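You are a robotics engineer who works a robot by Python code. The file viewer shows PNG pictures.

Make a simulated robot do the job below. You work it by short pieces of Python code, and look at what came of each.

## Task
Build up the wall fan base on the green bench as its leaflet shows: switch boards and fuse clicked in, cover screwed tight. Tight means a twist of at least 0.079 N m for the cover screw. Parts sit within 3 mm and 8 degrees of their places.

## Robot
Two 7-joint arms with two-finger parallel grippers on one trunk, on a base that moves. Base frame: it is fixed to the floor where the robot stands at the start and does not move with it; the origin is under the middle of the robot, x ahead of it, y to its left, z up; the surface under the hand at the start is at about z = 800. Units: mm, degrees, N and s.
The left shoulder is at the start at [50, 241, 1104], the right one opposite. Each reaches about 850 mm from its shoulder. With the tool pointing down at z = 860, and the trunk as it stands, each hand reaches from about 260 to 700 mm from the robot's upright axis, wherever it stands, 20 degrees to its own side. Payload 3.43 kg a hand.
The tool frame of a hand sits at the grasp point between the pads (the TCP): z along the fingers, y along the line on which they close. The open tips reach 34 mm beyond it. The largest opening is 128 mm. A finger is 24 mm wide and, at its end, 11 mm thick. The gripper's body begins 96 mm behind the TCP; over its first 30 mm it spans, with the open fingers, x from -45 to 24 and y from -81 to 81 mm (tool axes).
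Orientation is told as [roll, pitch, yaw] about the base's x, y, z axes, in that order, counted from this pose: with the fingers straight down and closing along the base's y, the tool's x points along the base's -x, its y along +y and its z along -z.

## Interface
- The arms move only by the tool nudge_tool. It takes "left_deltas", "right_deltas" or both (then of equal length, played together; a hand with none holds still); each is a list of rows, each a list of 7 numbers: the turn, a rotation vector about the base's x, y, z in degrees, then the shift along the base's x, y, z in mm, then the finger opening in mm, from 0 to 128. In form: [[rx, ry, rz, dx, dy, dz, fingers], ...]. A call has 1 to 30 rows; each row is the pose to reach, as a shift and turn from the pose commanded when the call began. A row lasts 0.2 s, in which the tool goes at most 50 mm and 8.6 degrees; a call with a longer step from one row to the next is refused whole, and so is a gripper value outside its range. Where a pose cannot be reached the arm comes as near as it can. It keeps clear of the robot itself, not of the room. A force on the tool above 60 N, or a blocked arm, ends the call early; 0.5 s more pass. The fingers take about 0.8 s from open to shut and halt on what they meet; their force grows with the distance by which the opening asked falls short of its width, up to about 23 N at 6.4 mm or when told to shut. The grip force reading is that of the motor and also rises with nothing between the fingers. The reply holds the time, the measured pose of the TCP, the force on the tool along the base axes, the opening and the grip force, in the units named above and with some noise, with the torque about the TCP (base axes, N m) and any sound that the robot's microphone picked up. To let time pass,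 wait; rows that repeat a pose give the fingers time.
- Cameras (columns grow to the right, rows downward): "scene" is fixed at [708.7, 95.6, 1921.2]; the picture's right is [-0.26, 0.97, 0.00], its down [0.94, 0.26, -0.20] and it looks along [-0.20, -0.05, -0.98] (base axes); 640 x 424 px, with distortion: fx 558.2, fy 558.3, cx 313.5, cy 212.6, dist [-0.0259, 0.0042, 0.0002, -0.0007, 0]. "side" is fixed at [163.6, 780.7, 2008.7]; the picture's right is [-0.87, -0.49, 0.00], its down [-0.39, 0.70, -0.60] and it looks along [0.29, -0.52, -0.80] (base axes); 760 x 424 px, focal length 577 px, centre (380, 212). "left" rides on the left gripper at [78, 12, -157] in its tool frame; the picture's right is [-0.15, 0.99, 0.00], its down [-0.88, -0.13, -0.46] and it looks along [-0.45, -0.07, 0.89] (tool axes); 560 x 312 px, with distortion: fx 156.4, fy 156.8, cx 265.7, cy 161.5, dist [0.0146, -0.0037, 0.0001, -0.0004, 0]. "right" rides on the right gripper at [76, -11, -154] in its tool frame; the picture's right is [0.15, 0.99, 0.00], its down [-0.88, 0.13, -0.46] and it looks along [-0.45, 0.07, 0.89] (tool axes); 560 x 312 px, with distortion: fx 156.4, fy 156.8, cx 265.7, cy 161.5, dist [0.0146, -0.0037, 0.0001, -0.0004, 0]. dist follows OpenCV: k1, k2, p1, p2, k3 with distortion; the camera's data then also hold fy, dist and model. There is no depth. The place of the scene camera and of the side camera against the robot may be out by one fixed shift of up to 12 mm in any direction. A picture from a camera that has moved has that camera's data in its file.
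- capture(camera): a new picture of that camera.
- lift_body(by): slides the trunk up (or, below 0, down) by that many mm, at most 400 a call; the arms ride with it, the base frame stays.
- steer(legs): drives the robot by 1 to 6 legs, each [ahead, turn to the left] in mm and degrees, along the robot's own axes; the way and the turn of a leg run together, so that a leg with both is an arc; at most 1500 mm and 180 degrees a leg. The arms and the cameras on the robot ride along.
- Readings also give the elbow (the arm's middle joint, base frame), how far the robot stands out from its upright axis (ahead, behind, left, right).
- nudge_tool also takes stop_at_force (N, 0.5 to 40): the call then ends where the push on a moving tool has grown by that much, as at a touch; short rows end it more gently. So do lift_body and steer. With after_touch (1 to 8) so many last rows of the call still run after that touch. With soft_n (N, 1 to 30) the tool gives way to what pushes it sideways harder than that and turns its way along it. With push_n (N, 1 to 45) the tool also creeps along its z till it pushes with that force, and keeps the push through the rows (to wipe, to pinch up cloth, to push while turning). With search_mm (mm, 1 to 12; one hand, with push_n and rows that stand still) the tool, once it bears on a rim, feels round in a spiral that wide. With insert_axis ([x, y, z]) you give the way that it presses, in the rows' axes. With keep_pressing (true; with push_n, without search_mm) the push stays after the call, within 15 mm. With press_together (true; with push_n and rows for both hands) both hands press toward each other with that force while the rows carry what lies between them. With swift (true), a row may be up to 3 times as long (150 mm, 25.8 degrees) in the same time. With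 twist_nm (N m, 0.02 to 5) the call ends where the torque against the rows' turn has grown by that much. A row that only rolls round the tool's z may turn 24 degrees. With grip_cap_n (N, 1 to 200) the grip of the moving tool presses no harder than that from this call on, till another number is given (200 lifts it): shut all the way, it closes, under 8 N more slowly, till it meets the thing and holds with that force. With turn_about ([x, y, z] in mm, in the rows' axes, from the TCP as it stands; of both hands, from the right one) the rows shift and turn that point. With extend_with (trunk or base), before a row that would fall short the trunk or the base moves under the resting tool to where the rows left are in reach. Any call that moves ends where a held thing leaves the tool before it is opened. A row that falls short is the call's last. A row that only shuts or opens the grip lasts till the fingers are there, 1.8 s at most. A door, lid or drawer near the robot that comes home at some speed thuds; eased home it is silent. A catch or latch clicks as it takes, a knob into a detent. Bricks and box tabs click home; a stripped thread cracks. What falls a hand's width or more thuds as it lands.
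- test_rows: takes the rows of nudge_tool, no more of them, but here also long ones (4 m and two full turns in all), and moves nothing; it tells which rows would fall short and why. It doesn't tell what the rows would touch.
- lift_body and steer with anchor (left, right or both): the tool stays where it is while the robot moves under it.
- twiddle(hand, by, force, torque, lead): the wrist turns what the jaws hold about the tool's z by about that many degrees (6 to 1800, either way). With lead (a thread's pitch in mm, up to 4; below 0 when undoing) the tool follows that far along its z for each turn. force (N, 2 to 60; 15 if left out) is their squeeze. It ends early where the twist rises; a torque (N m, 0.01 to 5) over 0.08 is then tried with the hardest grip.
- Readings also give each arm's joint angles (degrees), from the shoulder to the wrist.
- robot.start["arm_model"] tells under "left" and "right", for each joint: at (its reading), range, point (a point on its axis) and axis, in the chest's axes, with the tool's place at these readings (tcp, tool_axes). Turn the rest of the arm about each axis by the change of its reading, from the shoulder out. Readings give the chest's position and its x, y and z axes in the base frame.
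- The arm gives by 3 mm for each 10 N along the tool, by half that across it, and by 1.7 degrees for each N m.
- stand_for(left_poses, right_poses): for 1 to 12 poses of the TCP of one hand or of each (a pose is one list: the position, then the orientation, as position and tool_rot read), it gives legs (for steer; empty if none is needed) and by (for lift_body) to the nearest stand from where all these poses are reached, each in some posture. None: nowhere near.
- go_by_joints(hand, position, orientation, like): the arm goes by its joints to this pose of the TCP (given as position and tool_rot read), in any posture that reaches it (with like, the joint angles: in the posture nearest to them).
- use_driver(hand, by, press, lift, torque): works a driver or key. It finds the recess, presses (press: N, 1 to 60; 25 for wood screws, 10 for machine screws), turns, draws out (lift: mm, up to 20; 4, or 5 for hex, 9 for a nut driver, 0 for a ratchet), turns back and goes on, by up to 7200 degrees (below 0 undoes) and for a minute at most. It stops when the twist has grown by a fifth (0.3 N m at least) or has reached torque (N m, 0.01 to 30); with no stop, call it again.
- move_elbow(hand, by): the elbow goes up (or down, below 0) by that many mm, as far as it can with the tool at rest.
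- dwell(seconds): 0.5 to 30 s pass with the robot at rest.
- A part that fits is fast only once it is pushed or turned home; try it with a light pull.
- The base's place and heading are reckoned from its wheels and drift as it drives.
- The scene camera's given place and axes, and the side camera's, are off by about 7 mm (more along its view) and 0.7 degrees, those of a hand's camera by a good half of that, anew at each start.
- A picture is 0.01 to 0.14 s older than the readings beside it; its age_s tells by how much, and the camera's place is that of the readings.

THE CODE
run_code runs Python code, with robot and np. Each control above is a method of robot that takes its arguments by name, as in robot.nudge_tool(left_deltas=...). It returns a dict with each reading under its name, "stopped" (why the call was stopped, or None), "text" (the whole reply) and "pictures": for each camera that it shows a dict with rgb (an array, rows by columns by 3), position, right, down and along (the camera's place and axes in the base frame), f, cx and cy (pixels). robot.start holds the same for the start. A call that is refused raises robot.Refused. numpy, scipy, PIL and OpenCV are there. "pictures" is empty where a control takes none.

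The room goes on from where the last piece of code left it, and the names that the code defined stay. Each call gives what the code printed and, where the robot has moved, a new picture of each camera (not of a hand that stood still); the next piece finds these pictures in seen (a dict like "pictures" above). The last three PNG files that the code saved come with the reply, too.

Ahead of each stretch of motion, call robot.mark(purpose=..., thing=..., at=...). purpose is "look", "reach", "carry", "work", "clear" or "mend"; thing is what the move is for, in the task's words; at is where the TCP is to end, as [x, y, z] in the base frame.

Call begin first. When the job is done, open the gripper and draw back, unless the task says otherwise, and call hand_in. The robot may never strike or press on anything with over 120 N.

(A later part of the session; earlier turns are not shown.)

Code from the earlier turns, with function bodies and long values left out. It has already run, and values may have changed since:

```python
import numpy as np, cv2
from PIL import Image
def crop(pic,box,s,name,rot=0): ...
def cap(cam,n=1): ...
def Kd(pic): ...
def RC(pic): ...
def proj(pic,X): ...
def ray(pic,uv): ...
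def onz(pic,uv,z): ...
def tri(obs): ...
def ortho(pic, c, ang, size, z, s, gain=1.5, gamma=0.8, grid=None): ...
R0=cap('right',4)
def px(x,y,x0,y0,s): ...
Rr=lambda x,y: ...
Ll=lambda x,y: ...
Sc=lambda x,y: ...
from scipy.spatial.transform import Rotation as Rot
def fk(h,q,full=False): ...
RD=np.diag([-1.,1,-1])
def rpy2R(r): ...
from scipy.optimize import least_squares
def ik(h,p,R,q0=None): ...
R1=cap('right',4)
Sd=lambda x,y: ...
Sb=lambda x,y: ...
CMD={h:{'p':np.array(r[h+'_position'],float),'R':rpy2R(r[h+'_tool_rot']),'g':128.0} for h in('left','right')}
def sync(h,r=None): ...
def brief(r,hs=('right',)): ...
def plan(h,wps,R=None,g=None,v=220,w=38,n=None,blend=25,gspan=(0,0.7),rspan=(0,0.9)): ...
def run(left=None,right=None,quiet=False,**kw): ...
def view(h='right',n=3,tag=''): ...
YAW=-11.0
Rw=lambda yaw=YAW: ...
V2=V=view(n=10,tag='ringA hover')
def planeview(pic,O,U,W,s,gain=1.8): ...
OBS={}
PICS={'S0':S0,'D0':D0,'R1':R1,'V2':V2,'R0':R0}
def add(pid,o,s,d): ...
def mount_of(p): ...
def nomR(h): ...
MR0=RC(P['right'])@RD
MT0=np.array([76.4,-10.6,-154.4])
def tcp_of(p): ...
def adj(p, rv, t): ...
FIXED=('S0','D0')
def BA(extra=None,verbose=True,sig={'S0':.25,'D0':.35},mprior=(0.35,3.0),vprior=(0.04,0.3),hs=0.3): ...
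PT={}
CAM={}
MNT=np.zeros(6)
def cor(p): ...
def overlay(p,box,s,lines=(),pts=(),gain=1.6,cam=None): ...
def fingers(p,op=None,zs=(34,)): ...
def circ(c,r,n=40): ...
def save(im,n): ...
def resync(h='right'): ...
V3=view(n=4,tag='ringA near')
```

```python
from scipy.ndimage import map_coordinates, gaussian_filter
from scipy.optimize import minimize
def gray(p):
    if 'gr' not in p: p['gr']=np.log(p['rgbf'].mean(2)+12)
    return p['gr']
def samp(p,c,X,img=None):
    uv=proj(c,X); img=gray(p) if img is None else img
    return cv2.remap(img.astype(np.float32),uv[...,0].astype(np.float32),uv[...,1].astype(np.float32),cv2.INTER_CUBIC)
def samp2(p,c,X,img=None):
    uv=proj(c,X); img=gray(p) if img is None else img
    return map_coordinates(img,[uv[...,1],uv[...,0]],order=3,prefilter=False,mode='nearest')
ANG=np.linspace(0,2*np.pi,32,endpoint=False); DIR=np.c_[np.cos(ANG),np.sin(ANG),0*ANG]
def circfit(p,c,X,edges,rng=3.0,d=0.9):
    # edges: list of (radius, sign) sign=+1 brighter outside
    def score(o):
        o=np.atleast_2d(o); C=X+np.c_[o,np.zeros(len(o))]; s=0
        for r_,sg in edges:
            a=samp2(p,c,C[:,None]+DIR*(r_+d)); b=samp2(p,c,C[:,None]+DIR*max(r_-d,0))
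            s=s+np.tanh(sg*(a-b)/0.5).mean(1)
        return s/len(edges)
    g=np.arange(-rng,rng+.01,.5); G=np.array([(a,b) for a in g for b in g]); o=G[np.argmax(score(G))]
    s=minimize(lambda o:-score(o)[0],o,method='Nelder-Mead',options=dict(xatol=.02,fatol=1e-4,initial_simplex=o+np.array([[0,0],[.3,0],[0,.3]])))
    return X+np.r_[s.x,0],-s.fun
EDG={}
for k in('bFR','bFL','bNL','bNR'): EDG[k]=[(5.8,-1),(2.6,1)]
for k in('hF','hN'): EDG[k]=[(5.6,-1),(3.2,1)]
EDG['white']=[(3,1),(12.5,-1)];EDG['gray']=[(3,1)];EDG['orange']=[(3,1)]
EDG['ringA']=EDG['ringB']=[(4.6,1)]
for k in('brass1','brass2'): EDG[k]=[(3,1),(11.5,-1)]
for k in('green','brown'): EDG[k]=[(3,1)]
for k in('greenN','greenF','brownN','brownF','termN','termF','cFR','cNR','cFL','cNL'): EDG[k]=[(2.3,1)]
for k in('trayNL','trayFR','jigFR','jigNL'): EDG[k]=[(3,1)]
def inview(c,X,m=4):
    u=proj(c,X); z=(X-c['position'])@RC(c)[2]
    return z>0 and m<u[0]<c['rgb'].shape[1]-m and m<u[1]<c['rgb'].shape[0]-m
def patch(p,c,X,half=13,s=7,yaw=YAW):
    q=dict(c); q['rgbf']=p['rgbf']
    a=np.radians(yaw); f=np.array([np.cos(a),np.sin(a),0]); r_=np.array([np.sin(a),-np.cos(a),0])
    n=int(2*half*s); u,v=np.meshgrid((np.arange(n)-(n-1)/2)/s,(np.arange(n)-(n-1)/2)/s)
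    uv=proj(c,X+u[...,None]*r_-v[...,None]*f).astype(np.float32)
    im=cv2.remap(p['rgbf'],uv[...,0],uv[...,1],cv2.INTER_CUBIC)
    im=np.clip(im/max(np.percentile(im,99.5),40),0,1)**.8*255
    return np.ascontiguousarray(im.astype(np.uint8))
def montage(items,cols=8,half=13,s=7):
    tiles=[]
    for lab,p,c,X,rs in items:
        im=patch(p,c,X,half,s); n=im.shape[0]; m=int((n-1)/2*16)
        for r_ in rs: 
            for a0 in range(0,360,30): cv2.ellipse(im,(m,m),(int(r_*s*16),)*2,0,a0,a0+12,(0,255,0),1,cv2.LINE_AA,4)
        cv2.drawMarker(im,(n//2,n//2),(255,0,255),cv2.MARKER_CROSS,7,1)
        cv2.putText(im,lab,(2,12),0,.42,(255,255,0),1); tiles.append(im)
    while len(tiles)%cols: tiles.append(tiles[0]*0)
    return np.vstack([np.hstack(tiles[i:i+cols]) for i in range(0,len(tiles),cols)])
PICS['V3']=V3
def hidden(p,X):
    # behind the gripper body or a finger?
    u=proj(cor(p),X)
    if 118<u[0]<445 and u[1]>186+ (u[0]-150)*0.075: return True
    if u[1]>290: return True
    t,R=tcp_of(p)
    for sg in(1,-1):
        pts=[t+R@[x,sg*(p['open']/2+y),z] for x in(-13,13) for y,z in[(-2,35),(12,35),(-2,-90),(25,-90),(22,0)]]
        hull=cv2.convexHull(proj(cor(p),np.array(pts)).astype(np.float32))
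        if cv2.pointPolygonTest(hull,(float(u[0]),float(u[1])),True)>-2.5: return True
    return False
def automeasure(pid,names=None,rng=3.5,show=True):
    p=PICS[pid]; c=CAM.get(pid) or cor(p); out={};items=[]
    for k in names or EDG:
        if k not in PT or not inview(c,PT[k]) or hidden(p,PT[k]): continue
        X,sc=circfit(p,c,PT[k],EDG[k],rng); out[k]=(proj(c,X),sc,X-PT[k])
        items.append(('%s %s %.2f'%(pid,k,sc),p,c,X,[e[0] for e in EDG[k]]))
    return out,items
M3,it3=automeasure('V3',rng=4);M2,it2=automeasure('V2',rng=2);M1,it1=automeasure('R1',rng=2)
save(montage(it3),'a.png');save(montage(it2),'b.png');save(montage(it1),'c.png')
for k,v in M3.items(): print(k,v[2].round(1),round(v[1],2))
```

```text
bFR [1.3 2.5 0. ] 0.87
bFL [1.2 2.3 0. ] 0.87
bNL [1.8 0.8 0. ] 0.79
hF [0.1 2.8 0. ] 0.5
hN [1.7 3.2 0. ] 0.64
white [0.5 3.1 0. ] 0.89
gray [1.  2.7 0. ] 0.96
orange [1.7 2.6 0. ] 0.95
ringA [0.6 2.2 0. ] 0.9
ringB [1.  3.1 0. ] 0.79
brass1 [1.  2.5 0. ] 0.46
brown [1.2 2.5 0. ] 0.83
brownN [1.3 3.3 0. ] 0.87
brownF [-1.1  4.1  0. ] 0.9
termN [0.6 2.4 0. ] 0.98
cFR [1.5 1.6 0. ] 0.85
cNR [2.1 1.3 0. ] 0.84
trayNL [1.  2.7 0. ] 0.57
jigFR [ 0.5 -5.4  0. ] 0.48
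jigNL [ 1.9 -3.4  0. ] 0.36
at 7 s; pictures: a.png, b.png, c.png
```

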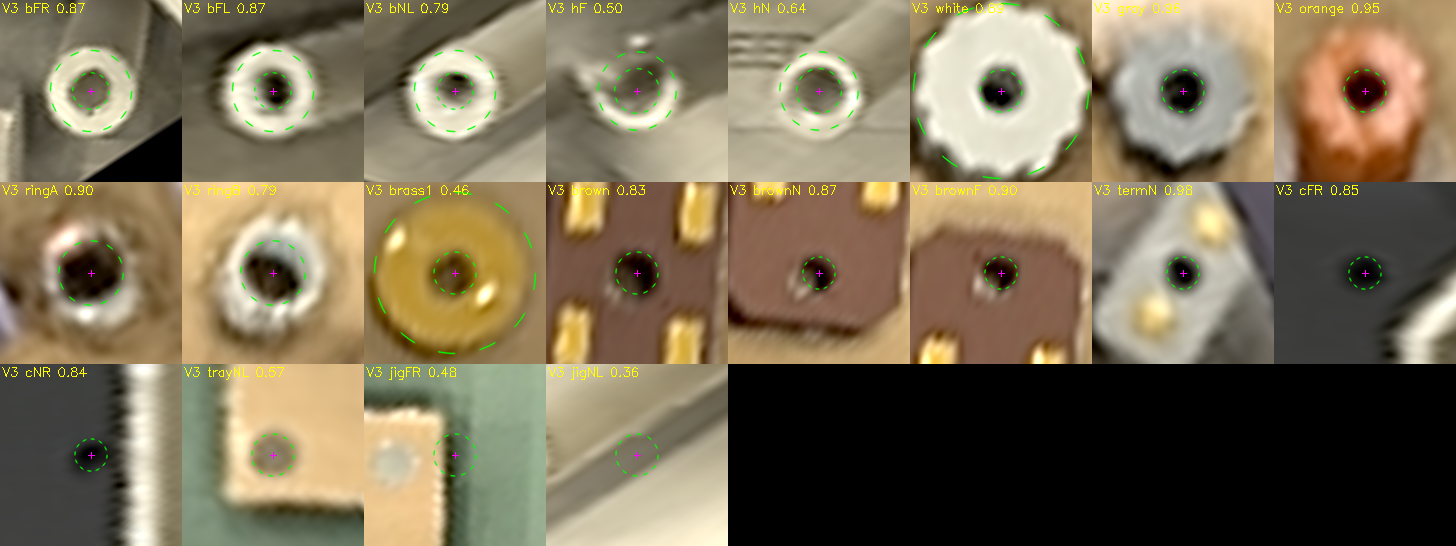

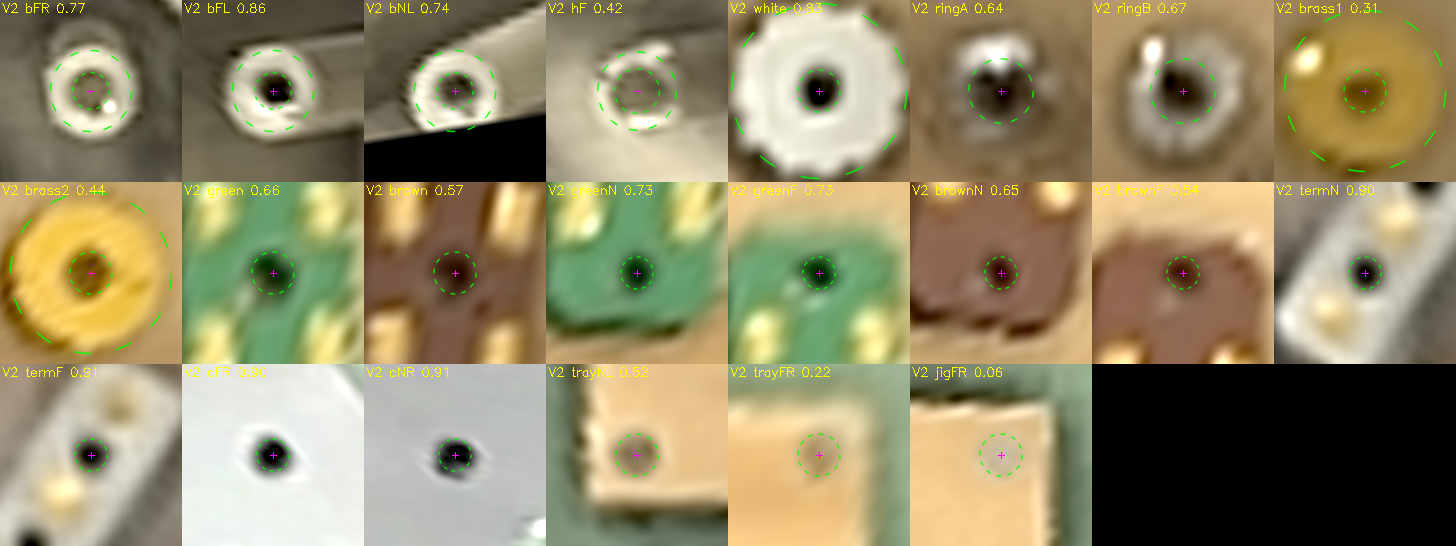

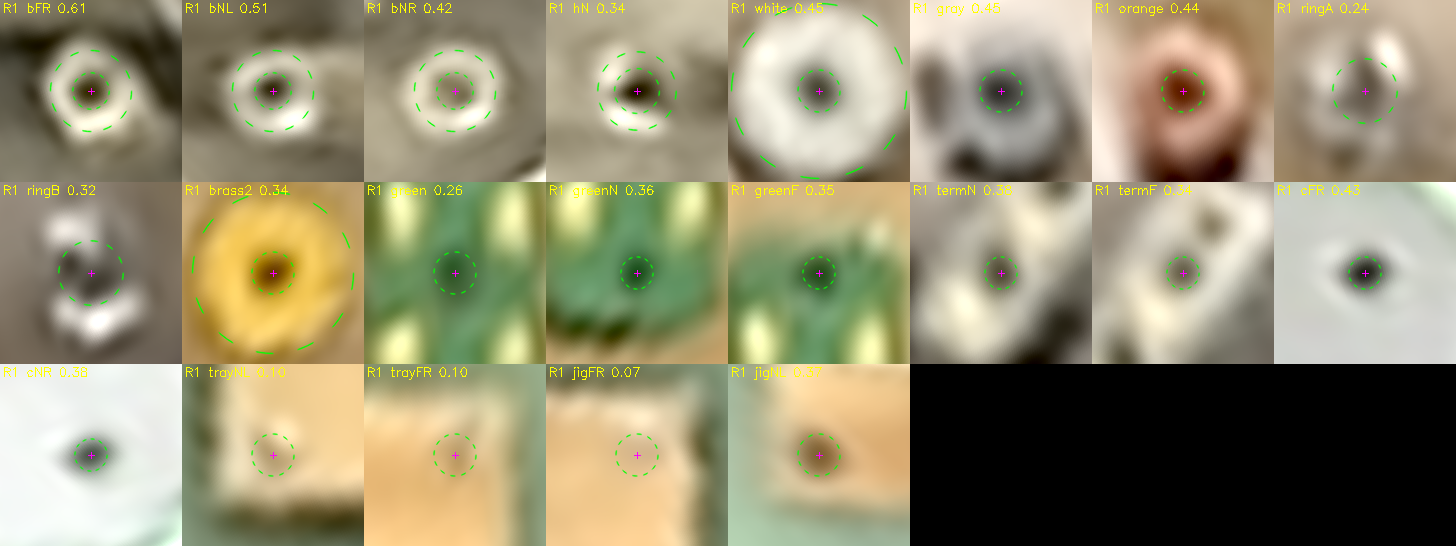

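```python
def take(pid,M,skip=(),minsc=0.3):
    for k,(uv,sc,d) in M.items():
        if k in skip or sc<minsc: continue
        OBS.setdefault(k,{})[pid]=uv
take('V3',M3,('jigFR','jigNL','hF'));take('V2',M2,('hF','ringA','ringB'));take('R1',M1,('ringA','ringB','hN'))
OBS['ringA']['V3']=px(617,578,230,110,16)
def tipcon(X,m):
    # fingertip midpoint stays on the ray where it is seen (V3)
    c=adj(V3,m[:3],m[3:6]); t,R=tcp_of(V3); u=proj(c,t+R@[12,0,34])
    return list((u-TIPUV)/np.array([.4,1.0]))
t,R=tcp_of(V3); TIPUV=proj(cor(V3),t+R@[12,0,34])+[0,.3]
BA(extra=tipcon,vprior=(0.06,0.7),hs=.22,sig={'S0':.25,'D0':.35,'R1':.25})
def tcp_true(c):
    # TCP pose from a localised camera
    R=Rot.from_rotvec(MNT[:3],degrees=True).as_matrix()@RC(c); pos=c['position']-R.T@MNT[3:]
    Rt=R.T@MR0; return pos-Rt@MT0,Rt
def rpy(Rt): return Rot.from_matrix(Rt@RD).as_euler('xyz',degrees=True)
for k in('R1','V2','V3'): t,R=tcp_true(CAM[k]); print(k,t.round(1),rpy(R).round(2),tcp_of(PICS[k])[0].round(1),PICS[k]['tcp'])
```

```text
mount [ 0.15  0.21  0.01 -1.   -2.78 -2.6 ] sd [0.14 0.17 0.27 0.76 1.22 2.64]
D0 [ 0.13  0.16 -0.28 -6.98 -1.31  4.59] rms 0.23 []
R1 [ 0.   -0.03  0.03 -0.09  0.13 -0.13] rms 0.25 [('hN', [-0.3, 0.9])]
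S0 [-0.73  0.36  0.02 -0.26 -5.43 -0.75] rms 0.18 [('pinN', [0.3, -0.9])]
V2 [-0.01  0.04  0.02  0.89  0.03  0.45] rms 0.14 []
V3 [ 0.01  0.   -0.05 -0.61 -0.47 -0.48] rms 0.12 []
brass2 [ 587.8 -389.4  802.9] [1.9 1.5 3.3] 4
green [ 678.8 -381.7  803.4] [1.9 1.5 3.3] 4
greenN [ 659.2 -378.2  803.1] [1.9 1.5 3.3] 3
greenF [ 698.3 -385.6  803.5] [2.  1.5 3.3] 3
brown [ 673.3 -324.7  804.3] [1.8 1.3 3.2] 5
brownN [ 649.4 -318.1  804. ] [1.7 1.3 3.2] 3
brownF [ 697.1 -331.5  804.4] [1.8 1.4 3.2] 3
brass1 [ 715.6 -281.4  801.7] [1.7 1.2 3.2] 4
ringB [ 673.1 -196.3  804.8] [1.5 1.  3.1] 5
white [ 640.9 -155.6  805.9] [1.4 0.9 3.2] 5
gray [ 681.5 -161.7  807.6] [1.5 0.9 3.1] 5
ringA [656.  -67.8 804.8] [1.4 0.8 3. ] 5
trayNL [633.3  -5.7 798.1] [1.4 0.9 3. ] 5
trayFR [ 719.4 -438.1  796.8] [4.4 8.9 7.8] 2
termN [706.  -62.6 812. ] [1.5 0.9 3. ] 4
termF [716.9 -73.3 812.4] [1.5 0.9 3.1] 3
jigFR [ 545.1 -123.3  792.2] [1.4 1.5 7.2] 2
led2 [ 760.2 -103.8  816.9] [1.6 1.1 3.1] 3
led1 [770.9 -55.9 812.4] [1.6 1.1 3.1] 2
bFR [519.  -71.6 841.1] [1.3 0.9 2.9] 5
bFL [562.3 152.6 839.4] [1.7 1.2 2.9] 5
bNL [490.2 166.7 840. ] [1.8 1.4 3. ] 4
sp2 [507.5  61.3 835. ] [1.5 1.2 3.1] 2
sp1 [519.8 123.4 836.6] [1.6 1.3 3. ] 2
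hF [546.2  86.5 821.3] [1.6 1.2 3.1] 2
hN [479.8  98.9 822.6] [1.6 1.3 3. ] 4
pinN [478.4 -39.3 822.8] [1.4 1.1 3.2] 3
pinF [494.3 -42.5 822.4] [1.4 1.  3.2] 3
cFR [579.9 241.1 804.2] [2.  1.5 3.1] 5
cNR [507.3 255.7 804.1] [2.  1.6 3.1] 5
s3 [ 518.3 -245.9  804.5] [1.5 1.2 3.2] 3
s2 [ 524.3 -215.8  806.6] [1.5 1.2 3.3] 3
s1 [ 529.4 -187.7  804.2] [1.4 1.1 3.3] 3
orange [ 737.6 -158.6  813.1] [1.6 1.  3. ] 4
bNR [446.9 -57.1 839.2] [1.4 1.2 3.4] 2
s4 [ 512.4 -276.   802.1] [1.6 1.4 3.9] 2
jigNL [462.6 217.6 797.1] [2.  1.7 3.4] 2
R1 [ 503.8  -99.7 1077.3] [ 0.09 -0.11  8.21] [ 503.7  -99.5 1077.2] [ 503.9 -101.3 1075.6]
V2 [639.2 -76.  930.9] [ -0.06  -0.1  -11.  ] [638.9 -77.  931.3] [639.5 -76.9 931.6]
V3 [658.1 -71.1 857.8] [-7.00e-02 -1.00e-02  1.39e+01] [658.5 -70.3 857.6] [657.7 -70.6 857.4]
at 7 s; pictures: none, as the robot has not moved
```

```python
t,R=tcp_true(CAM['V3']); CMD['right']['p']=t.copy()
d=PT['ringA']-t
rows=[[0,0,0,d[0]*.5,d[1]*.5,-5,27],[0,0,0,d[0],d[1],-10,27],[0,0,0,d[0],d[1],-15,27],[0,0,0,d[0],d[1],-18,27]]+[[0,0,0,d[0],d[1],-19.5-i,27] for i in range(14)]
robot.mark(purpose='reach',thing='first steel ring',at=[656,-68,833])
r=run(right=rows,stop_at_force=3)
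V4=view(n=4,tag='ringA touch'); print(tcp_of(V4)[0].round(2))
PICS['V4']=V4
M4,it4=automeasure('V4',rng=3)
for k,v in M4.items(): print(k,v[2].round(1),round(v[1],2))
save(overlay(V4,(230,115,310,175),16,fingers(V4),[]),'a.png');save(montage(it4),'b.png')
```

```text
t=8.4 stopped=stopped in row 6 (right hand): the force on the tool changed by as much as was asked; the commanded pose now lies on the row's line, as far along as the tool got
 right p=[654.2, -66.3, 841.9] rot=[-0.2, -0.1, 13.9] F=[-0.1, 0.5, 0.8] T=[0.04, -0.01, -0.02] open=27.9 grip=0.1 q=[89, 34, -94, 93, -91, 86, -127]
 | right joints allow a turn about the tool's z of: [300.0, -40.0] | stopped in row 6 (right hand): the force on the tool changed by as much as was asked; the commanded pose now lies on the row's line, as far along as the tool got
[654.49 -66.04 842.59]
bFR [0.2 1.7 0. ] 0.82
bFL [0.3 2.3 0. ] 0.87
hF [0.4 3.2 0. ] 0.61
hN [0.4 2.4 0. ] 0.6
white [0.3 1.6 0. ] 0.9
gray [0.8 1.5 0. ] 0.97
orange [0.8 1.2 0. ] 0.93
ringA [-0.2  1.4  0. ] 0.87
ringB [0.8 1.4 0. ] 0.8
brass1 [0.8 1.1 0. ] 0.49
brown [0.2 1.6 0. ] 0.86
brownN [0.3 1.6 0. ] 0.91
brownF [-0.1  1.5  0. ] 0.93
cFR [0.4 2.3 0. ] 0.85
cNR [-1.4  4.4  0. ] 0.57
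trayNL [0.4 1.9 0. ] 0.55
jigFR [-4.   3.2  0. ] 0.04
jigNL [-0.5 -0.4  0. ] 0.35
at 8 s; pictures: scene, right, side, a.png, b.png
```

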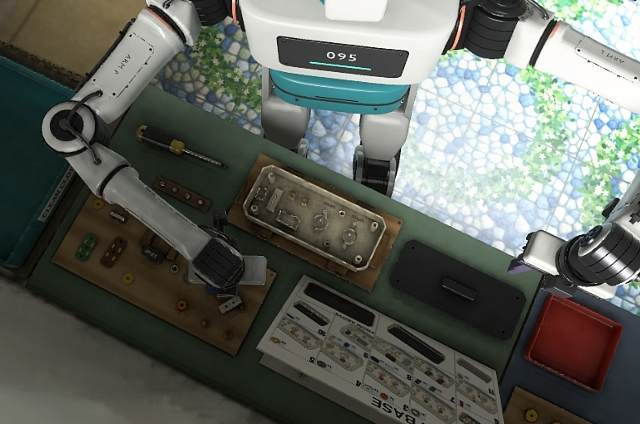

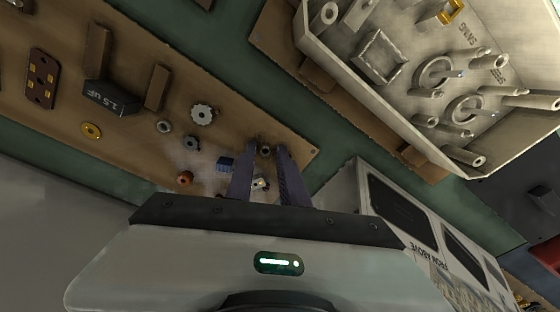

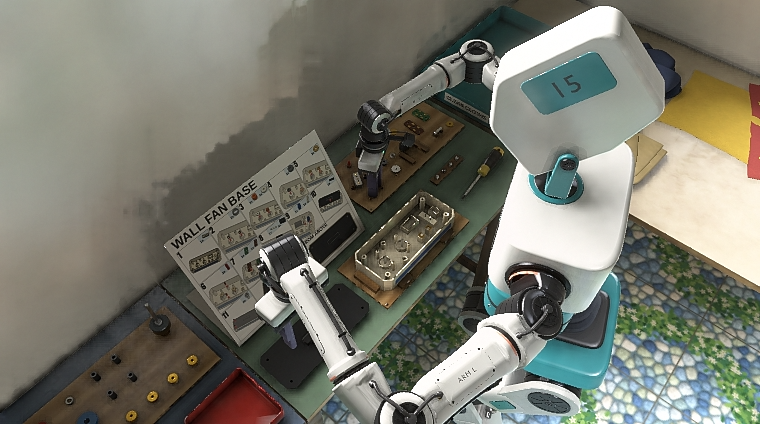

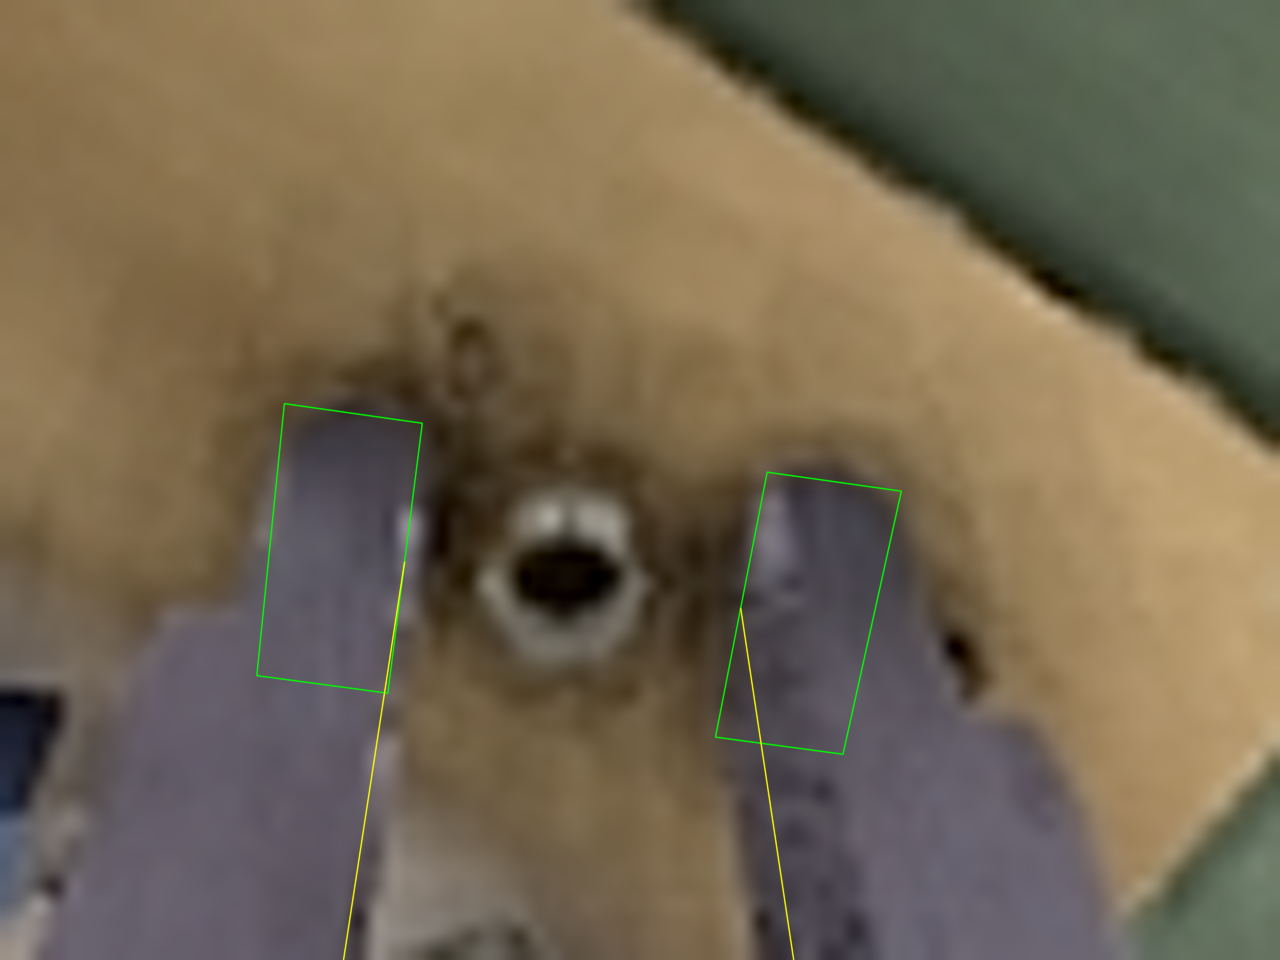

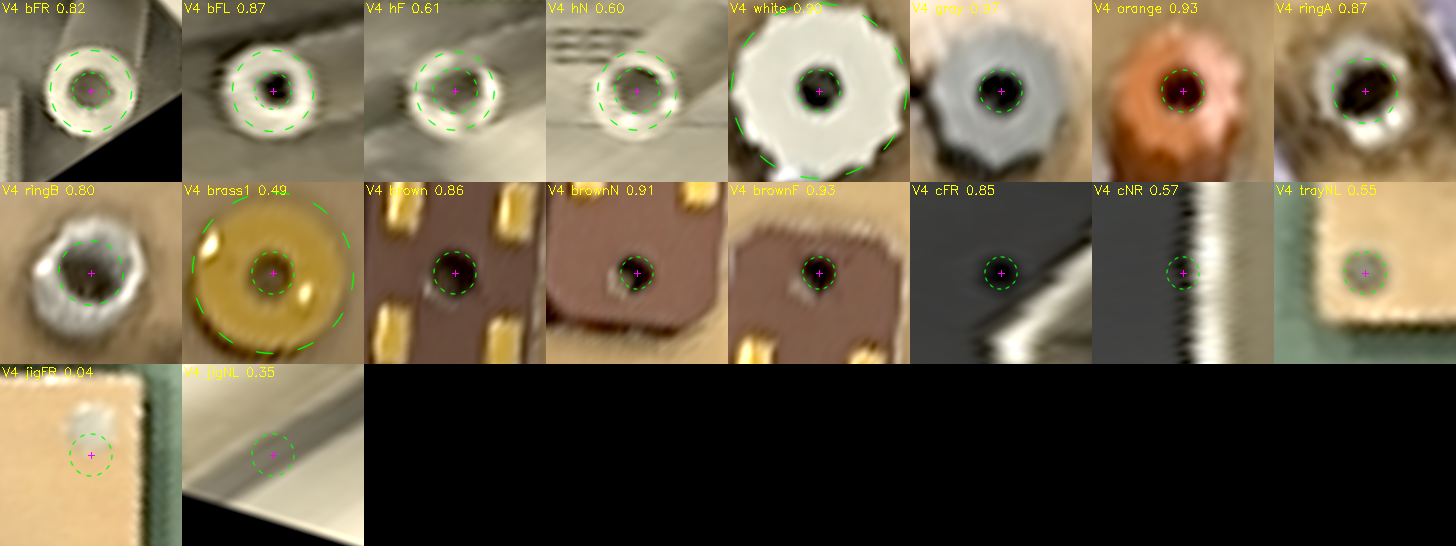

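```python
R0.update(open=128.0,hand='right')
tiles=[]
for p in (R0,R1,V2,V4):
    t,R=tcp_of(p); row=[]
    for sg in(-1,1):
        u=proj(cor(p),t+R@[6,sg*(p['open']/2+5),30]).round().astype(int)
        box=(u[0]-16,u[1]-14,u[0]+16,u[1]+18); print(box)
        row.append(overlay(p,box,12,fingers(p),gain=2))
    tiles.append(np.vstack(row))
save(np.hstack(tiles),'a.png')
D1=cap('side',6); crop(D1,(350,150,410,210),18,'b.png')
```

```text
(np.int64(195), np.int64(126), np.int64(227), np.int64(158))
(np.int64(302), np.int64(141), np.int64(334), np.int64(173))
(np.int64(195), np.int64(126), np.int64(227), np.int64(158))
(np.int64(302), np.int64(141), np.int64(334), np.int64(173))
(np.int64(228), np.int64(131), np.int64(260), np.int64(163))
(np.int64(271), np.int64(137), np.int64(303), np.int64(169))
(np.int64(235), np.int64(132), np.int64(267), np.int64(164))
(np.int64(265), np.int64(136), np.int64(297), np.int64(168))
at 8 s; pictures: a.png, b.png
```

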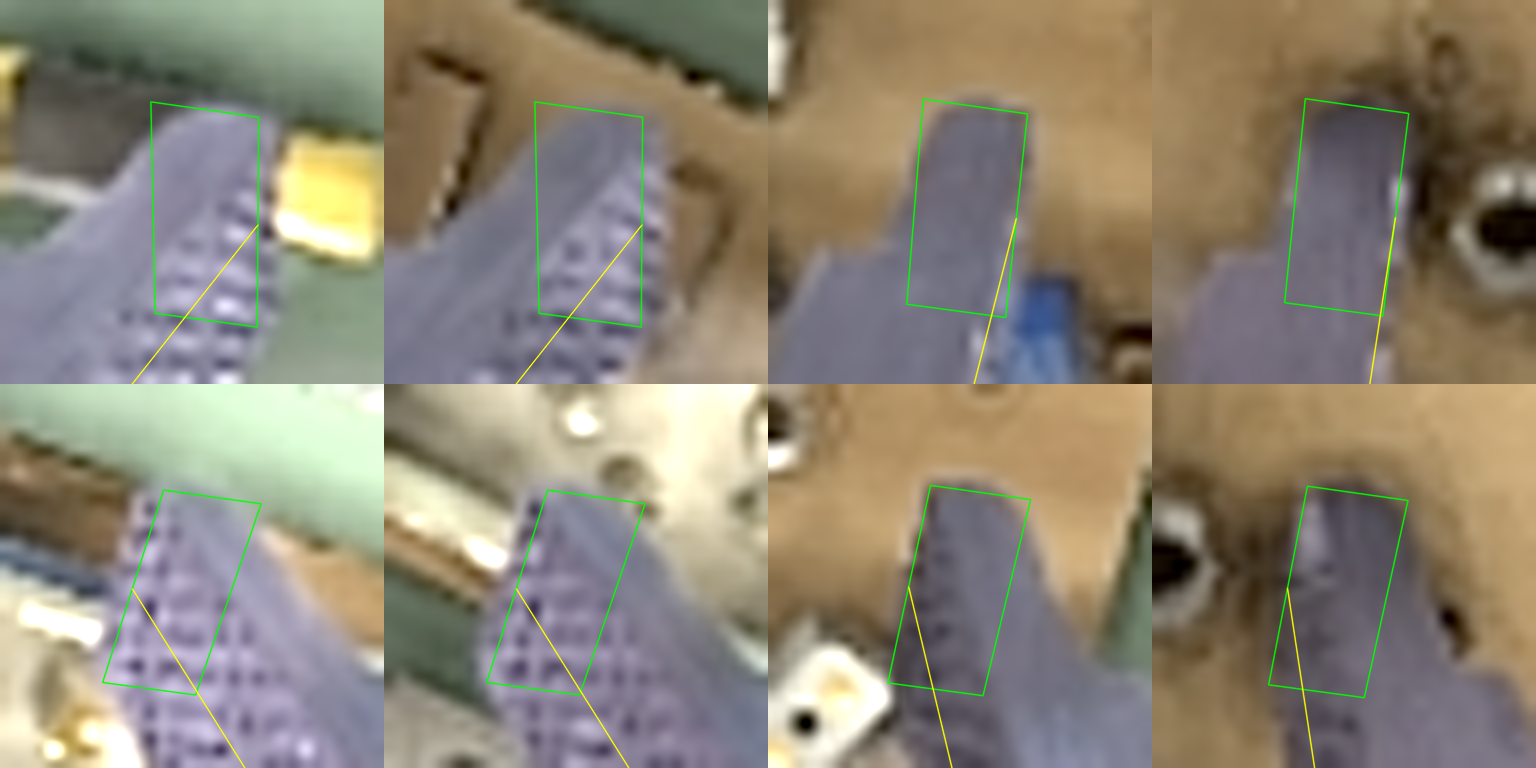

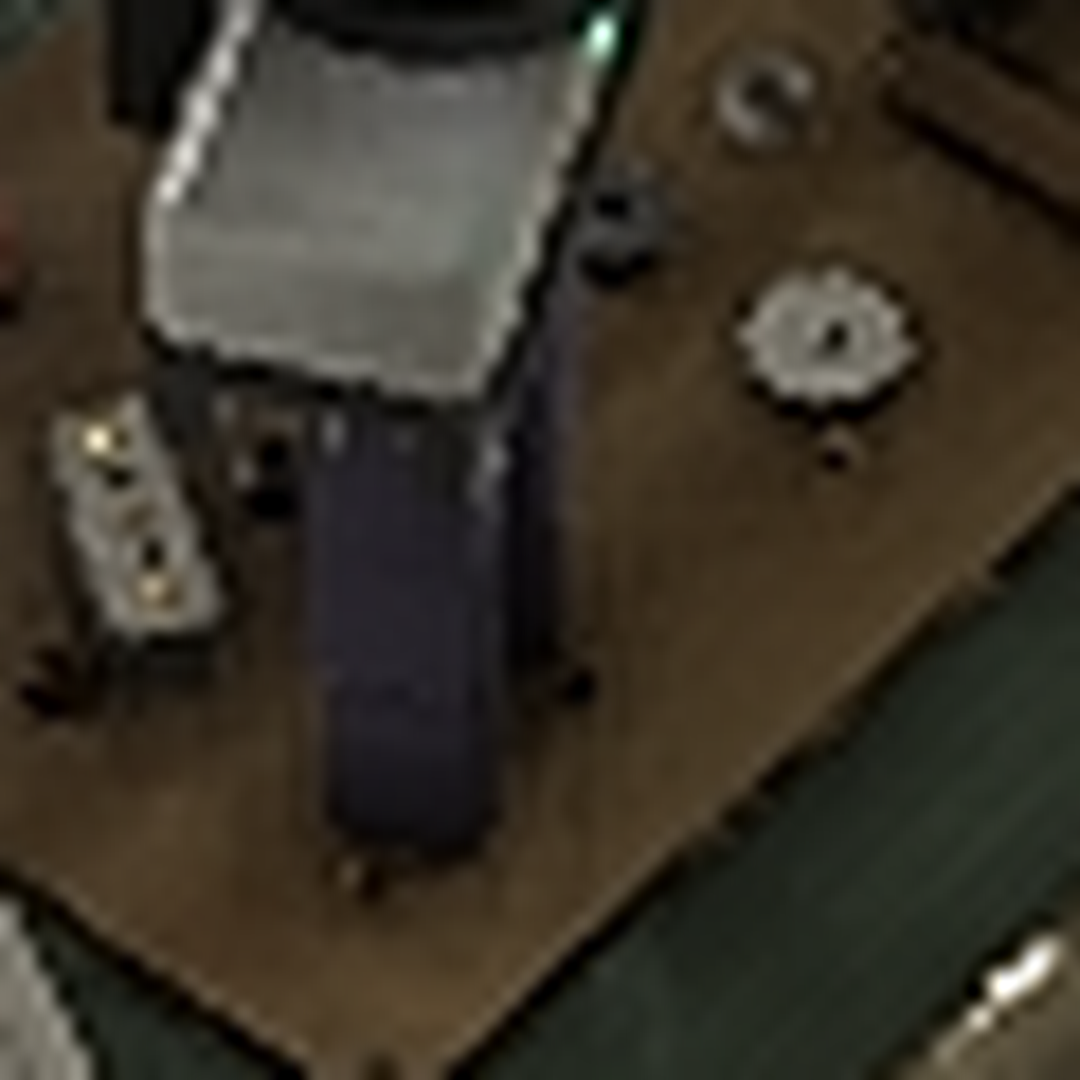

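```python
take('V4',M4,('jigFR','jigNL','cNR'))
OBS['ringA']['V4']=px(565,592,230,115,16)
TIPOBS=[(R0,128.0,-1,px(277,116,195,126,12)),(R0,128.0,1,px(139,100,302,141,12)),(V4,27.6,-1,px(261,112,235,132,12)),(V4,27.6,1,px(151,99,265,136,12))]
def tipcon(X,m):
    out=[]
    for p,op,sg,uv in TIPOBS:
        c=adj(p,m[:3],m[3:6]); t,R=tcp_of(p); out+=list((proj(c,t+R@[12,sg*op/2,34])-uv)/np.array([.4,.7]))
    out.append((X['trayNL'][2]-(842.2-34))/0.7)
    return out
SIG={'S0':.25,'D0':.35,'R1':.25}
BA(extra=tipcon,vprior=(0.06,0.7),hs=.22,sig=SIG,mprior=(.35,6))
for k in('R1','V2','V3','V4'): t,R=tcp_true(CAM[k]); print(k,t.round(1),rpy(R).round(2),tcp_of(PICS[k])[0].round(1),PICS[k]['tcp'])
t,R=tcp_true(CAM['V4']); print('ring in tool',(R.T@(PT['ringA']-t)).round(2)); print(np.round(tipcon(PT,MNT),1))
```

```text
mount [  0.1    0.3    0.02  -1.13  -1.57 -10.87] sd [0.13 0.16 0.24 0.66 0.65 0.9 ]
D0 [ 0.17  0.11 -0.25 -3.22 -5.11  3.41] rms 0.23 []
R1 [-0.01 -0.03  0.04  0.05  0.33  0.28] rms 0.25 [('hN', [-0.3, 0.9])]
S0 [-0.75  0.38 -0.02 -0.53 -9.88 -5.41] rms 0.19 [('pinN', [0.3, -0.9])]
V2 [-0.    0.04  0.03  0.55  0.24  0.3 ] rms 0.16 []
V3 [-0.01  0.01 -0.04  0.18 -0.09 -0.68] rms 0.09 []
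V4 [ 0.03 -0.   -0.03 -0.52 -0.45 -0.36] rms 0.08 []
brass2 [ 585.5 -388.6  811.3] [1.4 1.3 1.7] 4
green [ 676.2 -380.8  811.9] [1.4 1.3 1.7] 4
greenN [ 656.6 -377.3  811.7] [1.4 1.2 1.7] 3
greenF [ 695.7 -384.7  812.1] [1.5 1.3 1.8] 3
brown [ 670.8 -324.1  812.6] [1.2 1.1 1.4] 6
brownN [ 647.  -317.5  812.2] [1.2 1.1 1.5] 4
brownF [ 694.4 -330.9  812.7] [1.3 1.1 1.5] 4
brass1 [ 712.8 -280.6  810.6] [1.2 1.  1.4] 5
ringB [ 670.4 -195.7  813.9] [0.9 0.8 1.4] 6
white [ 638.3 -155.4  814.6] [0.8 0.6 1.5] 6
gray [ 678.8 -161.3  816.8] [0.9 0.7 1.3] 6
ringA [653.3 -67.7 814.2] [0.8 0.6 1.2] 6
trayNL [630.6  -6.  807.7] [0.7 0.6 0.6] 6
trayFR [ 717.1 -437.8  804.7] [4.2 8.9 7.4] 2
termN [703.1 -62.6 821.1] [0.9 0.6 1.2] 4
termF [714.  -73.2 821.6] [0.9 0.7 1.4] 3
jigFR [ 542.8 -123.   801.5] [0.9 1.3 6.5] 2
led2 [ 757.1 -103.6  826.1] [1.  0.8 1.4] 3
led1 [767.8 -55.8 821.7] [1.  0.8 1.4] 2
bFR [516.7 -71.7 849.9] [0.7 0.7 1. ] 6
bFL [559.7 151.9 848.6] [1.1 0.9 1. ] 6
bNL [487.9 165.8 849.3] [1.2 1.1 1.2] 4
sp2 [505.2  60.8 844.3] [0.9 0.9 1.4] 2
sp1 [517.5 122.6 845.9] [1.1 1.  1.2] 2
hF [544.   85.7 831.7] [0.9 0.9 1. ] 3
hN [477.7  98.3 831.8] [1.  1.  1.1] 5
pinN [476.3 -39.4 831.7] [0.8 0.8 1.6] 3
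pinF [492.2 -42.6 831.3] [0.8 0.8 1.7] 3
cFR [577.3 240.  813.8] [1.4 1.1 1.2] 6
cNR [505.  254.5 813.7] [1.5 1.3 1.3] 5
s3 [ 516.1 -245.5  813. ] [1.  1.  1.7] 3
s2 [ 522.1 -215.5  815.2] [0.9 0.9 1.8] 3
s1 [ 527.1 -187.4  812.8] [0.8 0.9 1.9] 3
orange [ 734.6 -158.4  822.1] [1.  0.7 1.2] 5
bNR [444.8 -57.2 848. ] [0.8 0.9 2.1] 2
s4 [ 510.3 -275.5  810.7] [1.1 1.2 2.7] 2
jigNL [460.4 216.5 806.8] [1.5 1.4 1.9] 2
R1 [ 504.2  -99.5 1077.1] [ 0.09 -0.12  8.2 ] [ 503.7  -99.5 1077.2] [ 503.9 -101.3 1075.6]
V2 [639.3 -76.3 931.2] [ -0.05  -0.1  -11.01] [638.9 -77.  931.3] [639.5 -76.9 931.6]
V3 [658.1 -70.3 858.2] [-0.05 -0.03 13.9 ] [658.5 -70.3 857.6] [657.7 -70.6 857.4]
V4 [654.1 -66.8 842.7] [-0.11 -0.06 13.92] [654.5 -66.  842.6] [654.2 -66.3 841.9]
ring in tool [ 0.99 -0.68 28.43]
[ 0.8  0.2 -0.1 -0.  -0.  -0.1 -0.9 -0.1 -0.6]
at 8 s; pictures: none, as the robot has not moved
```

```python
t,R=tcp_true(CAM['V4']); CMD['right']['p']=t.copy(); CMD['right']['R']=R.copy()
print('peg',(R.T@(onz(CAM['V4'],px(470,365,230,115,16),814)-t)).round(1))
robot.mark(purpose='reach',thing='first steel ring',at=[654,-67,843])
r=run(right=[[0,0,0,-.3,-.5,0.7,22],[0,0,0,-.3,-.5,0.7,0],[0,0,0,-.3,-.5,0.7,0]])
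V5=view(n=4,tag='ringA gripped');PICS['V5']=V5
save(overlay(V5,(230,115,310,175),16,fingers(V5),[]),'a.png')
```

```text
peg [ 19.  -11.   28.7]
t=9.7 stopped=None
 right p=[654.2, -68.8, 843.5] rot=[-0.2, -0.1, 13.9] F=[0.1, -0.5, -0.2] T=[-0.02, 0.0, -0.05] open=12.2 grip=22.9 q=[89, 34, -94, 93, -91, 86, -126]
 | left_mean force: [0.0, 0.24, -0.07] | right_mean force: [0.26, 0.02, 0.14] | right joints allow a turn about the tool's z of: [300.0, -40.0]
at 10 s; pictures: scene, right, side, a.png
```

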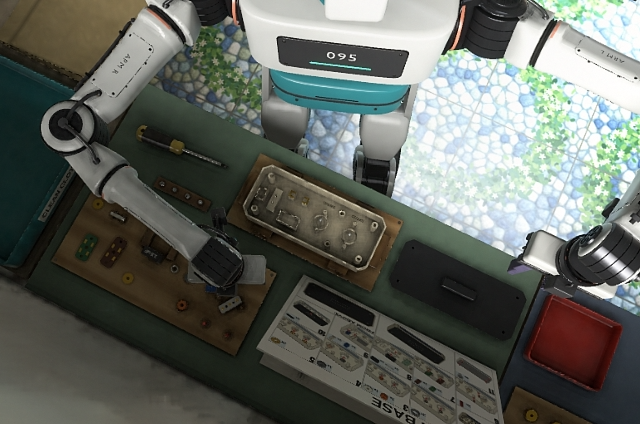

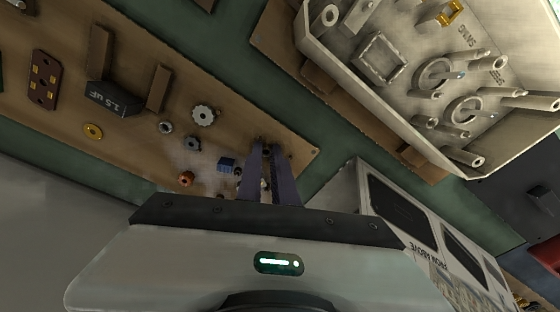

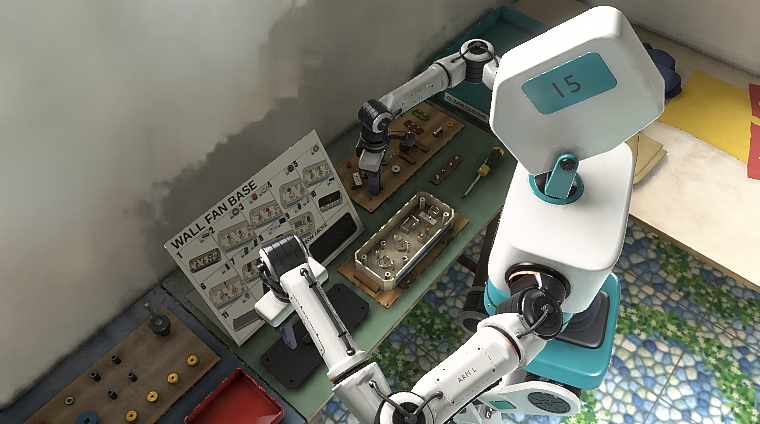

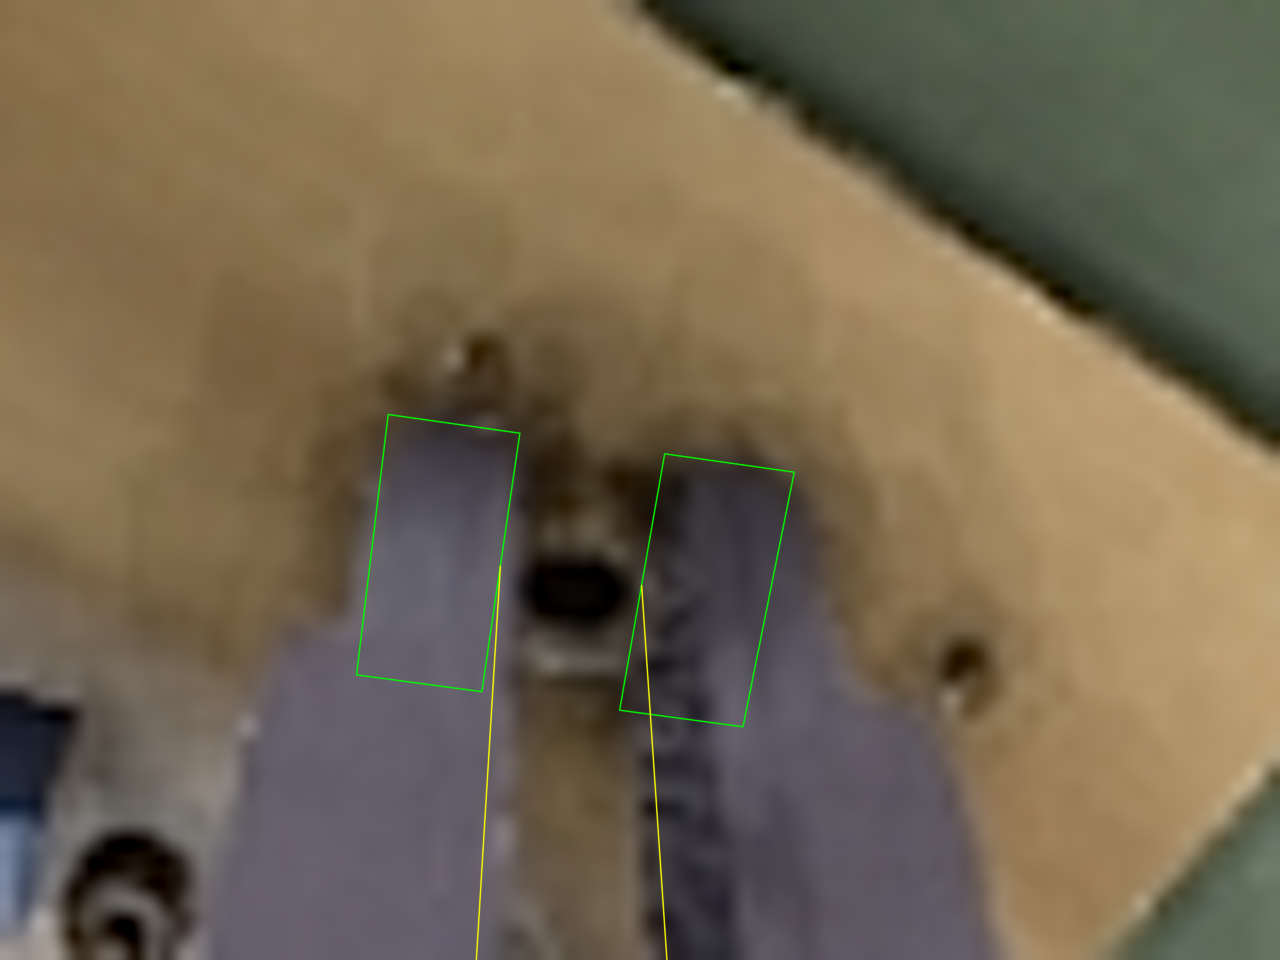

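```python
a_=np.radians(YAW); F_=np.array([np.cos(a_),np.sin(a_),0]); L_=np.array([-np.sin(a_),np.cos(a_),0]); Z_=np.array([0,0,1.])
print('leaf',tri([(CAM['S0'],Sb(866,953)),(CAM['D0'],Sd(822,72))]),tri([(CAM['S0'],Sb(1056,660)),(CAM['D0'],Sd(1076,572)),(CAM['V3'],px(1228,540,150,60,6))]))
LT=tri([(CAM['S0'],Sb(866,953)),(CAM['D0'],Sd(822,72))])[0]; LB=tri([(CAM['S0'],Sb(1056,660)),(CAM['D0'],Sd(1076,572)),(CAM['V3'],px(1228,540,150,60,6))])[0]
print(LT@F_,LT@L_,LB@F_,LB@L_)
def hand_pts(g):
    P_=[[x,s*(g/2+y),z] for s in(1,-1) for x in(-12,12) for y,z in[(11,34),(20,0),(24,-50),(24,-96)]]
    P_+=[[x,y,z] for x in(-24,0,24) for y in(-66,-30,0,30,66) for z in(-96,-125,-150)]+[[-47,y,z] for y in(-18,18) for z in(-96,-130)]
    P_+=[[48*np.cos(a),48*np.sin(a),z] for a in ANG[::2] for z in(-160,-200,-240)]+[[95,y,z] for y in(-35,15) for z in(-140,-175)]
    return np.array(P_,float)
def leafclear(X):
    f,l,z=X@F_,X@L_,X[:,2]; u=np.array([(LT-LB)@F_,LT[2]-LB[2]]); u/=np.linalg.norm(u)
    dn=-(f-LB@F_)*u[1]+(z-LB[2])*u[0]
    return np.max([dn,min(LT@L_,LB@L_)-l,l-(LB@L_+428),z-LT[2]],0)
def check(h,rows):
    c=CMD[h]; m=1e9
    for w in rows:
        R=Rot.from_rotvec(w[:3],degrees=True).as_matrix()@c['R']; X=c['p']+w[3:6]+hand_pts(max(w[6],12))@R.T
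        m=min(m,leafclear(X).min())
    return round(m,1)
def go(wps,R=None,g=None,h='right',quiet=False,**kw):
    rows=plan(h,wps,R,g,**kw); cl=check(h,rows)
    tr=robot.test_rows(**{h+'_deltas':rows.tolist()})['text']
    if cl<4 or 'every row is in reach' not in tr: raise RuntimeError((cl,tr))
    if not quiet: print('rows',len(rows),'leaflet clearance',cl)
    return run(**{h:rows},quiet=quiet)
def locate(p,names=None,rng=3.5,minsc=.5,c0=None,verbose=True):
    # camera pose against the map
    c=c0 or cor(p); base=cor(p)
    for it in range(2):
        obs=[]
        for k in names or LAND:
            if not inview(c,PT[k],5) or hidden(p,PT[k]): continue
            X,sc=circfit(p,c,PT[k],EDG[k],rng if it==0 else 1.0)
            if sc>=minsc: obs.append((k,proj(c,X)))
        X=np.array([PT[k] for k,_ in obs]); U=np.array([u for _,u in obs])
        def f(x):
            e=((proj(adj(base,x[:3],x[3:]),X)-U)/.15).ravel()
            return np.r_[np.sign(e)*np.sqrt(2*np.log1p(e*e/2)*2),x[:3]/.05,x[3:]/1.0]
        s=least_squares(f,np.zeros(6)); s=least_squares(f,s.x); c=adj(base,s.x[:3],s.x[3:])
    e=proj(c,X)-U
    p['cam']=c; p['obs']=dict(obs); t,R=tcp_true(c); p['t']=t; p['R']=R
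    if verbose: print('loc',t.round(2),rpy(R).round(2),'n',len(obs),'med',np.median(np.abs(e)).round(2),'bad',[k for (k,_),ee in zip(obs,e) if np.abs(ee).max()>.5],'| read',tcp_of(p)[0].round(1),'cmd',p['cmd'].round(1))
    return t,R
LAND=['bFR','bFL','bNL','bNR','hF','hN','white','gray','orange','brass1','brass2','green','brown','greenN','greenF','brownN','brownF','termN','termF','cFR','cNR','trayNL']
t,R=locate(V5)
def inhand(p,uv,zt):
    c=p['cam']; v=p['R'].T@ray(c,uv); o=p['R'].T@(c['position']-p['t']); return o+v*(zt-o[2])/v[2]
print(inhand(V5,px(574,605,230,115,16),t[2]-814.2))
CMD['right']['p']=t.copy()
robot.mark(purpose='carry',thing='first steel ring',at=[517.5,122.6,909])
r=go([[t[0],t[1],912],[517.5,122.6,912],[517.5,122.6,908]],Rw(),blend=35,rspan=(.2,.9))
V6=view(n=4,tag='over sp1');PICS['V6']=V6
locate(V6)
save(overlay(V6,(120,50,360,200),6,[],list(PT.values()),cam=V6['cam'],gain=1.1),'a.png')
save(overlay(V6,(230,115,310,175),16,[],[],gain=1.3),'b.png')
```

```text
leaf (array([ 759.6924784 ,   25.11421246, 1062.97903069]), [array([0.1, 0.4]), array([ 0.2, -0. ])]) (array([613.72454337,  55.76555712, 804.29064125]), [array([-0.2, -0.3]), array([-0.2,  0.1]), array([0.1, 0.1])])
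740.9427702060775 169.60895224004605 591.808124988776 171.8451503244179
loc [653.46 -68.15 843.55] [-0.09 -0.03 13.9 ] n 13 med 0.09 bad ['cNR'] | read [654.8 -67.8 842.9] cmd [653.8 -67.3 843.4]
[-0.66386321  0.33557939 29.34834987]
rows 10 leaflet clearance 33.2
t=12.8 stopped=None
 right p=[518.2, 123.6, 908.4] rot=[0.0, 0.1, -11.0] F=[-0.3, 0.3, 0.2] T=[-0.01, 0.0, 0.0] open=12.2 grip=23.1 q=[97, 4, -90, 93, -83, 90, -71]
 | right joints allow a turn about the tool's z of: [270.0, -100.0]
loc [518.56 122.62 909.52] [  0.03   0.09 -11.1 ] n 8 med 0.08 bad ['bFR', 'bNR'] | read [517.5 122.3 908.1] cmd [517.5 122.6 908. ]
at 13 s; pictures: scene, right, side, a.png, b.png
```

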